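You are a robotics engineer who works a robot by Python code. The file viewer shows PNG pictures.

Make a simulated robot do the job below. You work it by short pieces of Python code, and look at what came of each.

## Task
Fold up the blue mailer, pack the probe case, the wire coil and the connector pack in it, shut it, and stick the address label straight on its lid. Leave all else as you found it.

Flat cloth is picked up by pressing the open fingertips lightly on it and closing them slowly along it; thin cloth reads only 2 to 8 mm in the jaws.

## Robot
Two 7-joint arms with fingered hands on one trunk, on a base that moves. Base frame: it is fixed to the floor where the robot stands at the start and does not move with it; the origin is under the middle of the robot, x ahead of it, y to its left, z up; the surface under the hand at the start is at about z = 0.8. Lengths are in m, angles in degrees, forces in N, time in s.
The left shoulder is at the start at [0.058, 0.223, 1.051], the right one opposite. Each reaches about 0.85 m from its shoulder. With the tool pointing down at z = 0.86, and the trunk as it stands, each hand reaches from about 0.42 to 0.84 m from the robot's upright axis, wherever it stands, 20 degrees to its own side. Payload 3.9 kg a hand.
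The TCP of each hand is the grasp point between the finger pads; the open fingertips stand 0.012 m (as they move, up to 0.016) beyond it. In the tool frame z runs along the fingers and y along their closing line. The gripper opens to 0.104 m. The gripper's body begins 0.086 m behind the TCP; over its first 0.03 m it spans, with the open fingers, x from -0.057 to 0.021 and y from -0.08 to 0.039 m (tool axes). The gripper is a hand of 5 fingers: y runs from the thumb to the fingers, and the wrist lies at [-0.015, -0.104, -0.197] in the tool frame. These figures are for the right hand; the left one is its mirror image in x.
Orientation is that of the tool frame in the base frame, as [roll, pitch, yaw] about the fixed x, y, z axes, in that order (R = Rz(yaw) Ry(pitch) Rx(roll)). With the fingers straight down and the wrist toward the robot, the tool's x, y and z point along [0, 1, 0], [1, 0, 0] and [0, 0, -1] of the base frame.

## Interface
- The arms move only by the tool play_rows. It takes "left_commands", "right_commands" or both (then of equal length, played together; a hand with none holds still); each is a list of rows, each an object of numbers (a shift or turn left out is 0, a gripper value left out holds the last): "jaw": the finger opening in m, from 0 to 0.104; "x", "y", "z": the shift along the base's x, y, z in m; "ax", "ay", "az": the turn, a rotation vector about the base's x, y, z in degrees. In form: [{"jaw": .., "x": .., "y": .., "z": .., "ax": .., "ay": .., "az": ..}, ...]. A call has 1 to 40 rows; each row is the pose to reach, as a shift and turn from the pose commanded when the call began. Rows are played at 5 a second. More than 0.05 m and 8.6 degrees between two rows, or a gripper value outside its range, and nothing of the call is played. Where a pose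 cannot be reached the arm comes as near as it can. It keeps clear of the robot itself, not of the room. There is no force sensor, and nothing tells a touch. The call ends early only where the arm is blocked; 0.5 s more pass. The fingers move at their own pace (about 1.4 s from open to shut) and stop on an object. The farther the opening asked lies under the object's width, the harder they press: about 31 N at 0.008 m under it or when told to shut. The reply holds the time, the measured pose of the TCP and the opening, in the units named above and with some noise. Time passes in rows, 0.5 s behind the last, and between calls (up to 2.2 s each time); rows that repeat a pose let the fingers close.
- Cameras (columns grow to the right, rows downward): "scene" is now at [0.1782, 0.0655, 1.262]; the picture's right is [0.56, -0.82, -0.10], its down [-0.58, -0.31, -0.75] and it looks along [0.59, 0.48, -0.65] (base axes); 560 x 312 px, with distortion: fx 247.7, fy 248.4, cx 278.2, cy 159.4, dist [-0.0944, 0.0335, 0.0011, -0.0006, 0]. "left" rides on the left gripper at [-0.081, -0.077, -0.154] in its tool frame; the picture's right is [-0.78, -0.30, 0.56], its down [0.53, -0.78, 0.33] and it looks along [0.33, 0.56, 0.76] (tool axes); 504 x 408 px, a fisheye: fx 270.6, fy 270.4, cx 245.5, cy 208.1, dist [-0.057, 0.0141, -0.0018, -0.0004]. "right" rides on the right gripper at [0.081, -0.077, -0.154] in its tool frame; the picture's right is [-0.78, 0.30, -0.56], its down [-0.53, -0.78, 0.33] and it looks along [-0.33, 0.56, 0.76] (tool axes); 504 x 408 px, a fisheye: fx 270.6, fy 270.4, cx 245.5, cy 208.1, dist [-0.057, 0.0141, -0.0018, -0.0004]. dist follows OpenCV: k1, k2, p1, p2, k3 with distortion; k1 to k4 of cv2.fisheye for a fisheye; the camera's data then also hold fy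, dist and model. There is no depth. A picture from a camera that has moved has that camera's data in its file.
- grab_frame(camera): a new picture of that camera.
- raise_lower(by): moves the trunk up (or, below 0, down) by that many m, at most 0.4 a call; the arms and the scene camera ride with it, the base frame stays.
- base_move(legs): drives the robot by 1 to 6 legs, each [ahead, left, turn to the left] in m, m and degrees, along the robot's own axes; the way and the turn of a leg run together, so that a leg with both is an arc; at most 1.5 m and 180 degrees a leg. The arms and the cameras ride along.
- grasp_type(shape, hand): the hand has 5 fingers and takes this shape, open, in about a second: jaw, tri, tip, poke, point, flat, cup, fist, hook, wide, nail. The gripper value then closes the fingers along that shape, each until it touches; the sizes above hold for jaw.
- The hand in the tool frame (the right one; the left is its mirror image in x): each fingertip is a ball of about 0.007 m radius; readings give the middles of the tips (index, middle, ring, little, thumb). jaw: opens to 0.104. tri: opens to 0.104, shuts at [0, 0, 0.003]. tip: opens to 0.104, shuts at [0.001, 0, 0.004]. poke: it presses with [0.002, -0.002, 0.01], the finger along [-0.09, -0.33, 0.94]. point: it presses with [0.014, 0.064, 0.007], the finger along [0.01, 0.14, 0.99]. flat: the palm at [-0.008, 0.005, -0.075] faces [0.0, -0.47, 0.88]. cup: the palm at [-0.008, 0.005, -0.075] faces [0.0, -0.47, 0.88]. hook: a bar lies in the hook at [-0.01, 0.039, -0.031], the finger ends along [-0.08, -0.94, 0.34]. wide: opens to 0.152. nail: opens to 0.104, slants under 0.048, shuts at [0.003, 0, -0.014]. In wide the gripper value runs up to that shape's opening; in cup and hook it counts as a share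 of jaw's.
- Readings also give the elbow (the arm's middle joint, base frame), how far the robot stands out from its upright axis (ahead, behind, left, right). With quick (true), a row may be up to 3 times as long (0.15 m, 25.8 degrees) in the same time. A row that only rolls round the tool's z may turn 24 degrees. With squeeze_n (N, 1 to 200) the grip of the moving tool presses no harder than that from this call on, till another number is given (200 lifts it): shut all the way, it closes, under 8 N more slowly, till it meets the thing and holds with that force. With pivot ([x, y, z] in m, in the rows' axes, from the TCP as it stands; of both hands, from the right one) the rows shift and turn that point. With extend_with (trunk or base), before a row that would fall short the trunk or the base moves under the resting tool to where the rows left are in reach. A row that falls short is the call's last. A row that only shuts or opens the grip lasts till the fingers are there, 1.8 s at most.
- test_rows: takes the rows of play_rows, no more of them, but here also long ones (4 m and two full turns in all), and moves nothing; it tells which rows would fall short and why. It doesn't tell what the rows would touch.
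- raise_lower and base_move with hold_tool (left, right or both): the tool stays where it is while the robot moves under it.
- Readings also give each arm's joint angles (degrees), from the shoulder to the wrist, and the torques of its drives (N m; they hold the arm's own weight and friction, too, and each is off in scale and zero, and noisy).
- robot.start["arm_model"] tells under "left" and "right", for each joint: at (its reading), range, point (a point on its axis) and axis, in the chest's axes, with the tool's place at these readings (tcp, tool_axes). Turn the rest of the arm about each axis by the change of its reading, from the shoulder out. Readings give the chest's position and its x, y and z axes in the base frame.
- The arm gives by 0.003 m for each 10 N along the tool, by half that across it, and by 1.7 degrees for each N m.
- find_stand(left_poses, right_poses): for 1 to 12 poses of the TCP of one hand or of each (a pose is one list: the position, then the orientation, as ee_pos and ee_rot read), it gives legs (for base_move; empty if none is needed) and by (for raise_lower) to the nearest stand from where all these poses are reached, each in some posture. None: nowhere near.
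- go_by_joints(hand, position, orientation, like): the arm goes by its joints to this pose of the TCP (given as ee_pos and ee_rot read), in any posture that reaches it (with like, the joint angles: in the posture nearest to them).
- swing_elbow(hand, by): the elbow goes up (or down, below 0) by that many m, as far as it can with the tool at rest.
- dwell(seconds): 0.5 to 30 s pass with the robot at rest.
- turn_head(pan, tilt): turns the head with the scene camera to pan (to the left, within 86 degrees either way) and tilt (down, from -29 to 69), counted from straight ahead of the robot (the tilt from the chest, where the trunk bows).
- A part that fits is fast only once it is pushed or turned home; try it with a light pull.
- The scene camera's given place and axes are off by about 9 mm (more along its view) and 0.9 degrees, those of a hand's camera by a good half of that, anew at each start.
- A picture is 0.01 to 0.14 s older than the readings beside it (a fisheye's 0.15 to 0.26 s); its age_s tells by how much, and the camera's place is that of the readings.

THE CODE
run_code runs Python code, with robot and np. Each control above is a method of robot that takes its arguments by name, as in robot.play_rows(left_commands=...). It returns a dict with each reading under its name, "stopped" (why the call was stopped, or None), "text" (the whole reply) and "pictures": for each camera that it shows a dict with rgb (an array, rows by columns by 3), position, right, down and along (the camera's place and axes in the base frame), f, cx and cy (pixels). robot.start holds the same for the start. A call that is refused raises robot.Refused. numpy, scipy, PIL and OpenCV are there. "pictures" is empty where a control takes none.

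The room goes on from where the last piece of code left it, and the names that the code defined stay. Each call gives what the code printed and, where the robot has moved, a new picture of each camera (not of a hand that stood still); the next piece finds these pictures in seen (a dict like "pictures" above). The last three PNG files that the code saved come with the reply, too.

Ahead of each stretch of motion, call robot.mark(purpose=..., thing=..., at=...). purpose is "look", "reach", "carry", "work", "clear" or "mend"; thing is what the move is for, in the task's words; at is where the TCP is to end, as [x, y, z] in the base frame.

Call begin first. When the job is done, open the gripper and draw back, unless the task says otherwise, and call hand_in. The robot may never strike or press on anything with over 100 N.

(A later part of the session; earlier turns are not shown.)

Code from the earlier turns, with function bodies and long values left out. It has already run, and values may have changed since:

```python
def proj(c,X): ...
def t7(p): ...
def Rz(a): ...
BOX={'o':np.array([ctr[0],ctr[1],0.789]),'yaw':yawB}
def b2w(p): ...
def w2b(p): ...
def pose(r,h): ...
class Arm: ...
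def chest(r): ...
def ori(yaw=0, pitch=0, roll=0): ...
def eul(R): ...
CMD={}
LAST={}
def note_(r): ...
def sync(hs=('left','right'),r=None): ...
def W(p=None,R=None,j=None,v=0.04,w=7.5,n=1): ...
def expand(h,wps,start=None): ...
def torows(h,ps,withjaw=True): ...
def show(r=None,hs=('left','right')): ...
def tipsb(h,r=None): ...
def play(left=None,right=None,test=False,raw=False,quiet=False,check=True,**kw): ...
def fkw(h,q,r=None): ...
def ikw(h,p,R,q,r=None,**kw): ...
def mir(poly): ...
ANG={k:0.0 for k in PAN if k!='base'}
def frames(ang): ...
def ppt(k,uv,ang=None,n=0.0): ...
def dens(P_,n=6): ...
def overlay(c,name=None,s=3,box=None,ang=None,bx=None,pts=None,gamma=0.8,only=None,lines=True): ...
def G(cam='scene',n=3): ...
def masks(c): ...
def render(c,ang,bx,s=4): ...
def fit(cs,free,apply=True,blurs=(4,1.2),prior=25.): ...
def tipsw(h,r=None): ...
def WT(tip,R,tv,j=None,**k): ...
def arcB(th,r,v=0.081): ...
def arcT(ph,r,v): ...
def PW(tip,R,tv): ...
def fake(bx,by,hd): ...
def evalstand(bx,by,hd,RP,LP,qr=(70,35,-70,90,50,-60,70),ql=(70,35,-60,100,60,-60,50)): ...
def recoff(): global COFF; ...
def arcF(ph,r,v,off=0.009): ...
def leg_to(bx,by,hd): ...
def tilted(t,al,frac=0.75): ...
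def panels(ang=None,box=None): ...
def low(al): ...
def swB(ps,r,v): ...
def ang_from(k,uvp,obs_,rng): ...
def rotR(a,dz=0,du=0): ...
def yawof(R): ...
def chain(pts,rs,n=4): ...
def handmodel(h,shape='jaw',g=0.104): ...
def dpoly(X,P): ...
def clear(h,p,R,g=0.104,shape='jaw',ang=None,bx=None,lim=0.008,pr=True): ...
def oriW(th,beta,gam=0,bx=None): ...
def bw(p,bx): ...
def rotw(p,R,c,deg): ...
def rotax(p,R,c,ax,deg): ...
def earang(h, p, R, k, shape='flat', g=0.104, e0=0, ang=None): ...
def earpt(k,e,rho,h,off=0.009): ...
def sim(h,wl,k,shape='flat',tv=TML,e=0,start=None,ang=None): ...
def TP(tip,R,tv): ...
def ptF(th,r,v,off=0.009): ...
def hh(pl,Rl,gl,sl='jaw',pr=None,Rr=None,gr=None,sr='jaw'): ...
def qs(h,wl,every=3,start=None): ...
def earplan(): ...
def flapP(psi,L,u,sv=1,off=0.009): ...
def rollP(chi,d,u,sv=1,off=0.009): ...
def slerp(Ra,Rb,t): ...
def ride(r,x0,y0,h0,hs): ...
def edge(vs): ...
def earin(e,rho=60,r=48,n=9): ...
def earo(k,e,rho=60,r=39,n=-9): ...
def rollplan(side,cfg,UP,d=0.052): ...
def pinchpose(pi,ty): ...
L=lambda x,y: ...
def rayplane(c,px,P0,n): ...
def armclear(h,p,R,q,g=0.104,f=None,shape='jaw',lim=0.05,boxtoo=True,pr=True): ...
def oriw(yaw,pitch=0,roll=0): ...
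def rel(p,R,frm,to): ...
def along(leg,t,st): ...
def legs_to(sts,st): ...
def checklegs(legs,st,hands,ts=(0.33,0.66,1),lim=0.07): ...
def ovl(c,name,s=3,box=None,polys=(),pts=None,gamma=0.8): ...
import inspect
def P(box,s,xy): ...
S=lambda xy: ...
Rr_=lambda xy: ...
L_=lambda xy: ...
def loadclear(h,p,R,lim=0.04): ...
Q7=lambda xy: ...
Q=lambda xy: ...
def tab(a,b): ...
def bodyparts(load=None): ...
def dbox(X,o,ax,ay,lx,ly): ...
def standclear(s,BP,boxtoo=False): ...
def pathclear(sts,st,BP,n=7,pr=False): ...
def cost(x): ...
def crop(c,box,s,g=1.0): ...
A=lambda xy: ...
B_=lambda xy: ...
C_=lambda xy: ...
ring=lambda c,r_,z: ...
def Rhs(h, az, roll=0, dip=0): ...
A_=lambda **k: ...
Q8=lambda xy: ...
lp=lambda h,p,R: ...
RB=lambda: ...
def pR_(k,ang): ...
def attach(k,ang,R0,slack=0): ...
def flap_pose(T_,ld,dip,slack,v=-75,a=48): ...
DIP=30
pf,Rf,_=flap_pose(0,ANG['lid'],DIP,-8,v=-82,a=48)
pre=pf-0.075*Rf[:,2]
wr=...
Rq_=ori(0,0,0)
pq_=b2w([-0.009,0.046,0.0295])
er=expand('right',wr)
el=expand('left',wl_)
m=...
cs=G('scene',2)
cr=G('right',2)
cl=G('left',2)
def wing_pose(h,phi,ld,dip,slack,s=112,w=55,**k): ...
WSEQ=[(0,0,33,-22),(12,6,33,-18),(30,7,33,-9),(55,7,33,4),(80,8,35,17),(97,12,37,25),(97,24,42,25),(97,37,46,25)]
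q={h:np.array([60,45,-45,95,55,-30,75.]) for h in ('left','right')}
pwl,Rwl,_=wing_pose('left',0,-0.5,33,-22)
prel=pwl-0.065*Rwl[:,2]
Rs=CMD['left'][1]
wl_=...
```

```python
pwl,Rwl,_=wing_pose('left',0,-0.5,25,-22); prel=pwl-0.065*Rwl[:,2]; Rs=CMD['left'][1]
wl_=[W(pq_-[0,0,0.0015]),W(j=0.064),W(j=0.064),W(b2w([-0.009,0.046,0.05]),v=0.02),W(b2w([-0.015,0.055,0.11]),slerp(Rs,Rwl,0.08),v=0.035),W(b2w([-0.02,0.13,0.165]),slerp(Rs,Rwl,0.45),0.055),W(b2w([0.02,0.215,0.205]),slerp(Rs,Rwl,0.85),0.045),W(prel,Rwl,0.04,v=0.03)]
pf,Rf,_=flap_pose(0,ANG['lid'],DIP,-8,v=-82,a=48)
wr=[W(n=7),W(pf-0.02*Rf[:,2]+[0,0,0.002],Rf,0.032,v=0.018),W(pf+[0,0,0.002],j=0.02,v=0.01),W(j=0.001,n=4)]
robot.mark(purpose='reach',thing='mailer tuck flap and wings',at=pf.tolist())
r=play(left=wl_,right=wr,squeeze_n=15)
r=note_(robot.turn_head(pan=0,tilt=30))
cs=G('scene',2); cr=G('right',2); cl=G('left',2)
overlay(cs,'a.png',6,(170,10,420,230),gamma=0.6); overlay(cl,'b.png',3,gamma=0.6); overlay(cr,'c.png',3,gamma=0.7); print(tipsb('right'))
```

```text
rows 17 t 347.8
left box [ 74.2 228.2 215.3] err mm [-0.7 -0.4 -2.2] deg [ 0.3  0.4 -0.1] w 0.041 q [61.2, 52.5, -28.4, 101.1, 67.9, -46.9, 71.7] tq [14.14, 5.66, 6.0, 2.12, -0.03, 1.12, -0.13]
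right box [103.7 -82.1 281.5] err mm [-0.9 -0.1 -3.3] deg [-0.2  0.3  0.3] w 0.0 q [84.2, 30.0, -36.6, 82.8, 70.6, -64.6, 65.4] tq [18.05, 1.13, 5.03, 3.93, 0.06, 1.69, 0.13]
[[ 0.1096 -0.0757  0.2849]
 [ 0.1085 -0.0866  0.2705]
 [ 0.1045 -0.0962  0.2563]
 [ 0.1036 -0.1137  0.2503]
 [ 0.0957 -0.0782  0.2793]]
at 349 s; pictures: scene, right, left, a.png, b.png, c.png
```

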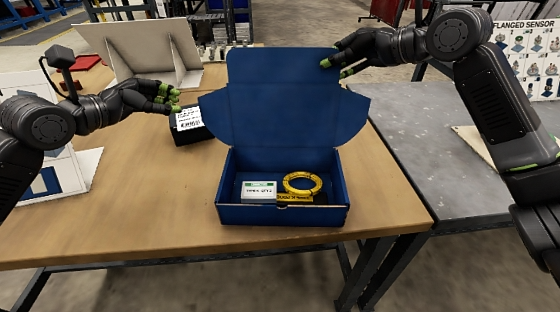

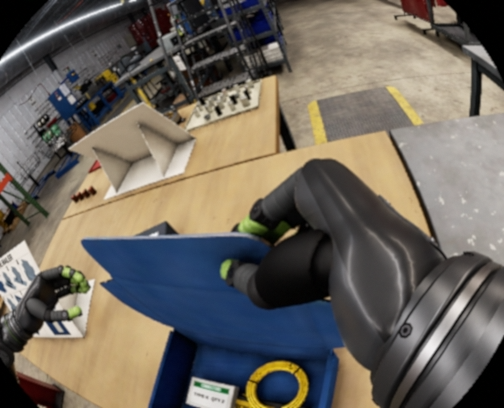

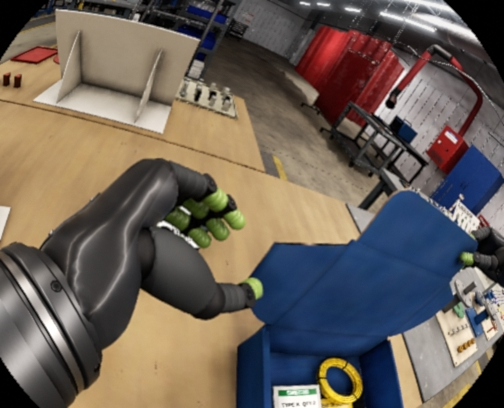

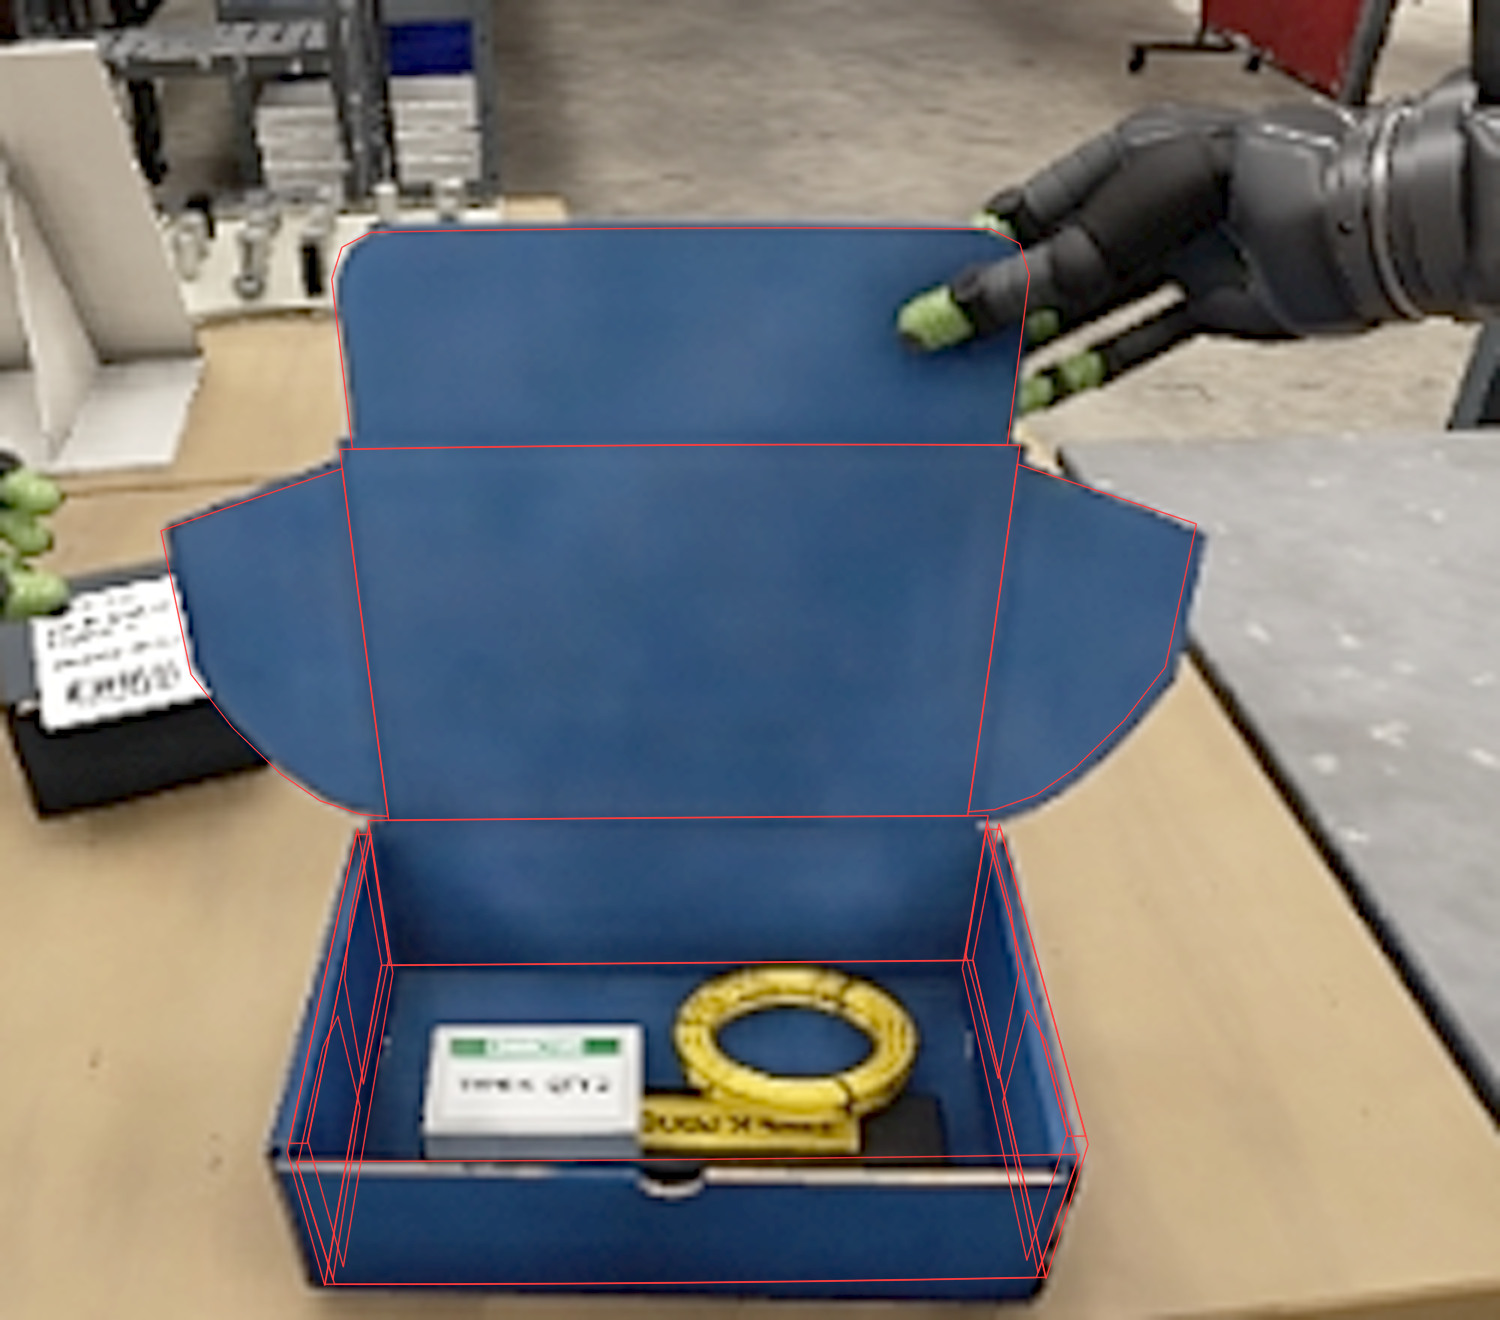

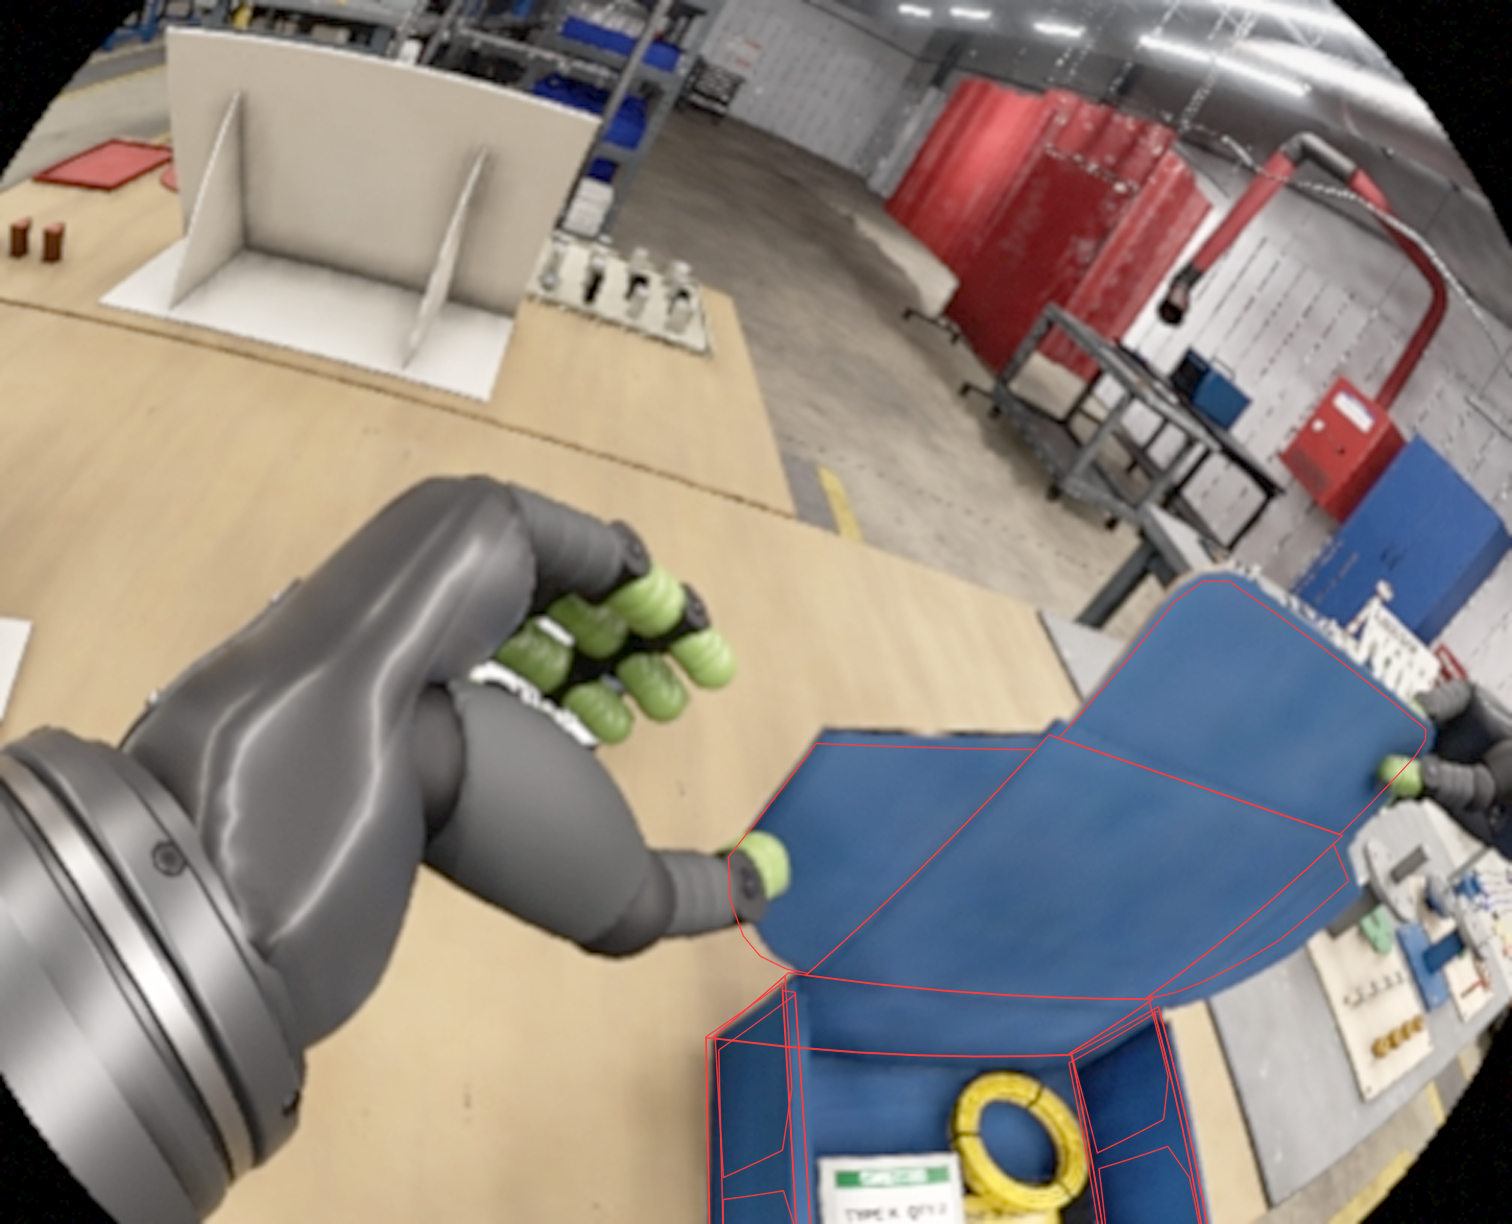

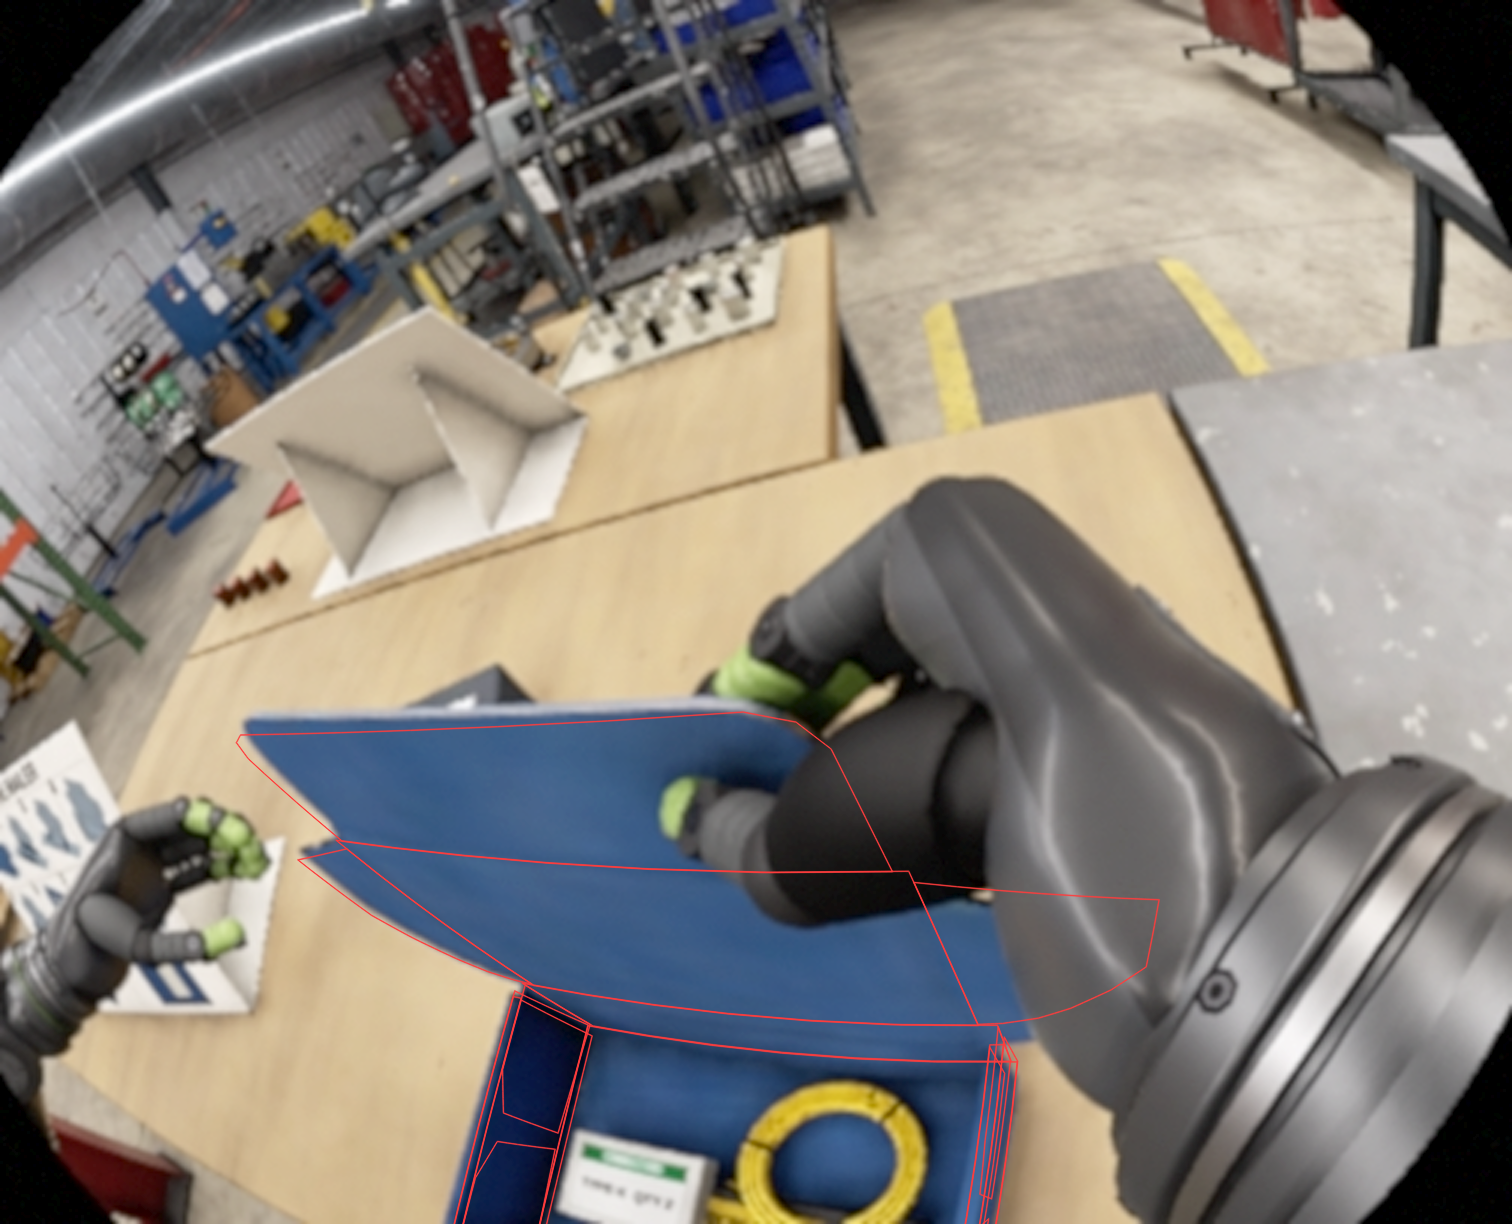

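```python
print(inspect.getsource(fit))
fit([cs,cl],['x','y','yaw','lid'])
print(BOX,np.degrees(BOX['yaw']),ANG)
overlay(cs,'a.png',6,(170,10,420,230),gamma=0.6); overlay(cl,'b.png',3,gamma=0.6)
```

```text
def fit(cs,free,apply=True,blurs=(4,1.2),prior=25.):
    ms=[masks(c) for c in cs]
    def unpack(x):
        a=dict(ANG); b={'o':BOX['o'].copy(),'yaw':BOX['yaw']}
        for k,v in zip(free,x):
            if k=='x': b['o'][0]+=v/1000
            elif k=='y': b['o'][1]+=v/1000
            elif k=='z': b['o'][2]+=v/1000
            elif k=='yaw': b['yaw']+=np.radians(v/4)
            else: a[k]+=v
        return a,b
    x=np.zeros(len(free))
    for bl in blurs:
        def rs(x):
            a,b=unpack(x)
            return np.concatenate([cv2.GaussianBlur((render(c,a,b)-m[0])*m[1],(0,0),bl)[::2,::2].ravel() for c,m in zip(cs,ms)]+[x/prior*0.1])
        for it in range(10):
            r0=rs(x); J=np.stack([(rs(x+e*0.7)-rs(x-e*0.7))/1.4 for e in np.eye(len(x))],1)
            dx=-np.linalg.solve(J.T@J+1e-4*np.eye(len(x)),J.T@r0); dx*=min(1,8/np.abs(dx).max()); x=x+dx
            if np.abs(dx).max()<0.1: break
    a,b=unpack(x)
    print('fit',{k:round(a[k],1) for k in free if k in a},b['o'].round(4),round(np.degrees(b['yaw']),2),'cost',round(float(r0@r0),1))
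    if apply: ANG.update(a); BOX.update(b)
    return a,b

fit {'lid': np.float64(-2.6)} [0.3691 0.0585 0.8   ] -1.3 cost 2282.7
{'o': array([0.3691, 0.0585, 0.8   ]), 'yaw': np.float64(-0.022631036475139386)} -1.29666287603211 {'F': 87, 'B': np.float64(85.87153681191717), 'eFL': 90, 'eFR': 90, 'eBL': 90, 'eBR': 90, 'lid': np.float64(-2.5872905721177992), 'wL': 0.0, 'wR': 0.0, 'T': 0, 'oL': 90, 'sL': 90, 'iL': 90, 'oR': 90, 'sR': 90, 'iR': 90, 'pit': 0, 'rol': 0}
at 349 s; pictures: a.png, b.png
```

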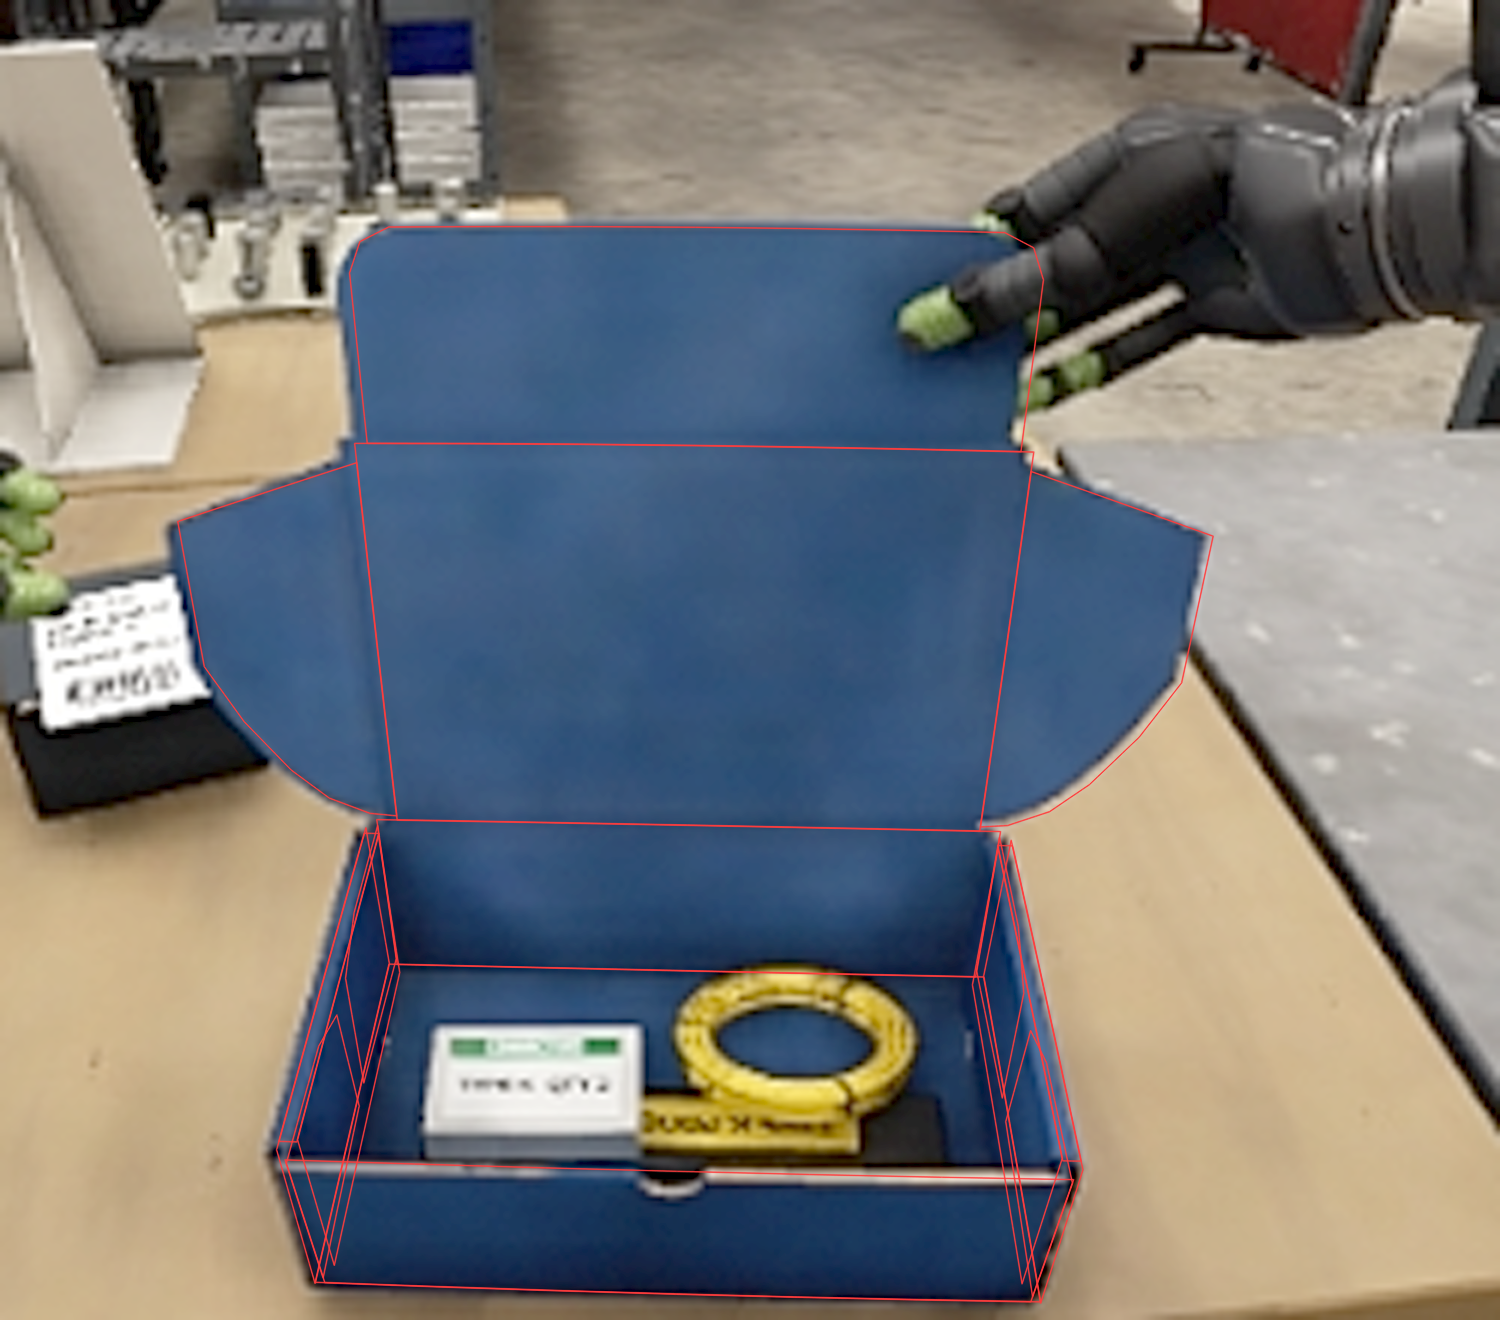

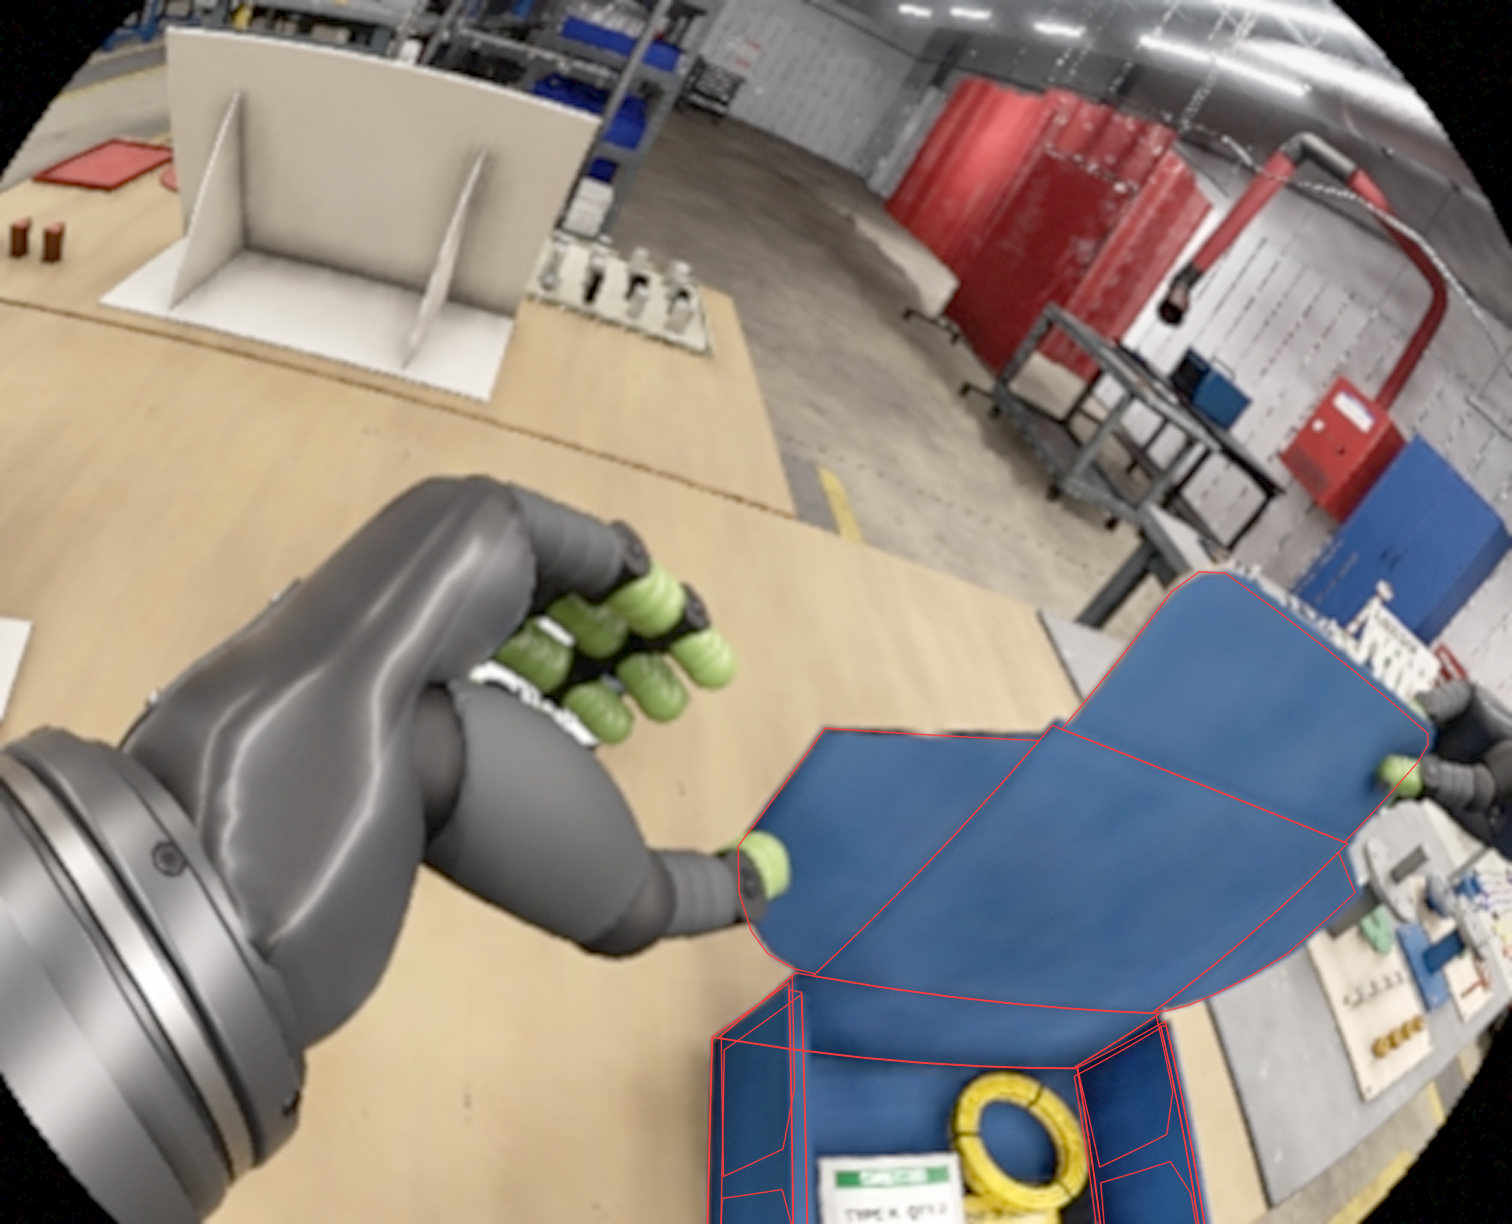

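```python
from scipy.optimize import least_squares
def pfit(obs,free,apply=True):
    def un(x):
        a=dict(ANG); b={'o':BOX['o'].copy(),'yaw':BOX['yaw']}
        for k,v in zip(free,x):
            if k=='x': b['o'][0]+=v/1000
            elif k=='y': b['o'][1]+=v/1000
            elif k=='yaw': b['yaw']+=np.radians(v)
            else: a[k]+=v
        return a,b
    def rs(x):
        a,b=un(x); o=[]
        for c,px,k,uv in obs:
            X=Rz(b['yaw'])@ppt(k,uv,a)+b['o']; o+=list(np.ravel(proj(c,X[None]))[:2]-np.array(px))
        return np.r_[o,np.array(x)*0.01]
    s=least_squares(rs,np.zeros(len(free))); a,b=un(s.x)
    print('pfit',{k:round(float(a[k]),1) for k in free if k in a},b['o'].round(4),round(np.degrees(b['yaw']),2),'res',s.fun[:-len(free)].round(1).tolist())
    if apply: ANG.update(a); BOX.update(b)
Q6=lambda xy:P((170,10),6,xy)
obs=[(cs,Q6((311,1290)),'base',(-82,131)),(cs,Q6((1040,1299)),'base',(-82,-131)),(cs,Q6((168,525)),'wL',(288,188)),(cs,Q6((1203,537)),'wR',(288,-188)),(cs,Q6((342,440)),'lid',(317,119)),(cs,Q6((1023,447)),'lid',(317,-119)),(cs,Q6((672,1172)),'F',(-159,0)),
(cl,Q((823,730)),'wL',(288,188)),(cl,Q((1055,722)),'lid',(317,119))]
pfit(obs,['x','y','yaw','lid','F'])
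pm,Rm=pose(LAST,'right'); Tf=frames(ANG)['T']; loc=Tf[0].T@(w2b(pm)-Tf[1]); print('pinch in flap',(loc*1000).round(1))
off=CMD['right'][0]-pm; print(off.round(4))
fl=[]
for T_ in np.r_[np.arange(7,103,6.4),103]:
    ld=ANG['lid']+min(14,T_*0.3)
    p,R,ang=flap_pose(T_,ld,DIP,-5*max(0,1-T_/25),v=loc[1]*1000,a=loc[0]*1000-317)
    fl.append(W(p+off*max(0,1-T_/60),R,w=8.5))
for w_ in fl[::3]: print((w2b(w_['p'])*1000).round(1))
_=play(right=fl,test=True)
```

```text
pfit {'lid': -2.8, 'F': 87.0} [0.3688 0.0595 0.8   ] -0.88 res [0.4, -0.8, -0.1, 0.2, 0.7, -0.3, 0.7, -0.5, 1.2, 0.7, 0.9, 0.6, 0.6, 0.0, -0.9, -0.1, -2.1, 1.2]
pinch in flap [364.2 -79.6   1. ]
[0.0009 0.0001 0.0035]
[100.2 -79.4 285.2]
[ 64.4 -79.5 279.4]
[ 32.7 -79.5 264.2]
[ 23.9 -79.6 249.1]
[ 21.5 -79.6 233.6]
[ 24.4 -79.6 218.1]
16 rows: every row is in reach
right fingertips at the last pose, as now bent (base frame): [[0.386, -0.015, 1.017], [0.399, -0.025, 1.022], [0.412, -0.036, 1.025], [0.418, -0.054, 1.029], [0.395, -0.019, 1.006]]
at 349 s; pictures: scene
```

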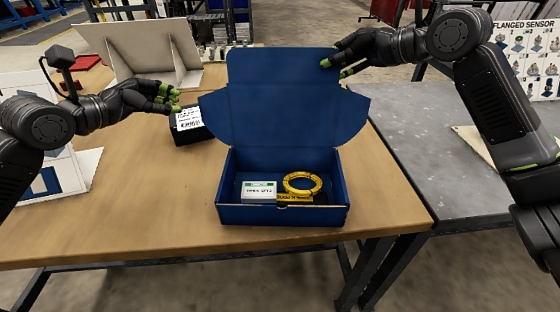

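```python
fl=[]
for T_ in np.r_[np.arange(7,103,6.4),103,103]:
    ld=ANG['lid']+min(14,T_*0.3)
    p,R,ang=flap_pose(T_,ld,DIP,-5*max(0,1-T_/25),v=loc[1]*1000,a=loc[0]*1000-317)
    fl.append(W(p+off*max(-0.3,1-T_/12),R,w=8.5))
robot.mark(purpose='work',thing='mailer tuck flap',at=p.tolist())
r=play(right=fl)
ANG.update(T=103,lid=ld)
cs=G('scene',2); cr=G('right',2); cl=G('left',2)
overlay(cs,'a.png',6,(170,10,420,250),gamma=0.6); overlay(cl,'b.png',3,gamma=0.6); overlay(cr,'c.png',3,gamma=0.6)
```

```text
rows 17 t 352.9
right box [ 23.1 -81.1 212.7] err mm [-1.  -1.5 -4.3] deg [0.2 0.6 0. ] w 0.0 q [41.9, 2.3, 3.8, 82.5, 130.4, -65.9, -104.3] tq [14.26, 0.43, 0.24, 6.32, 0.3, 0.42, -0.09]
at 353 s; pictures: scene, right, a.png, b.png, c.png
```

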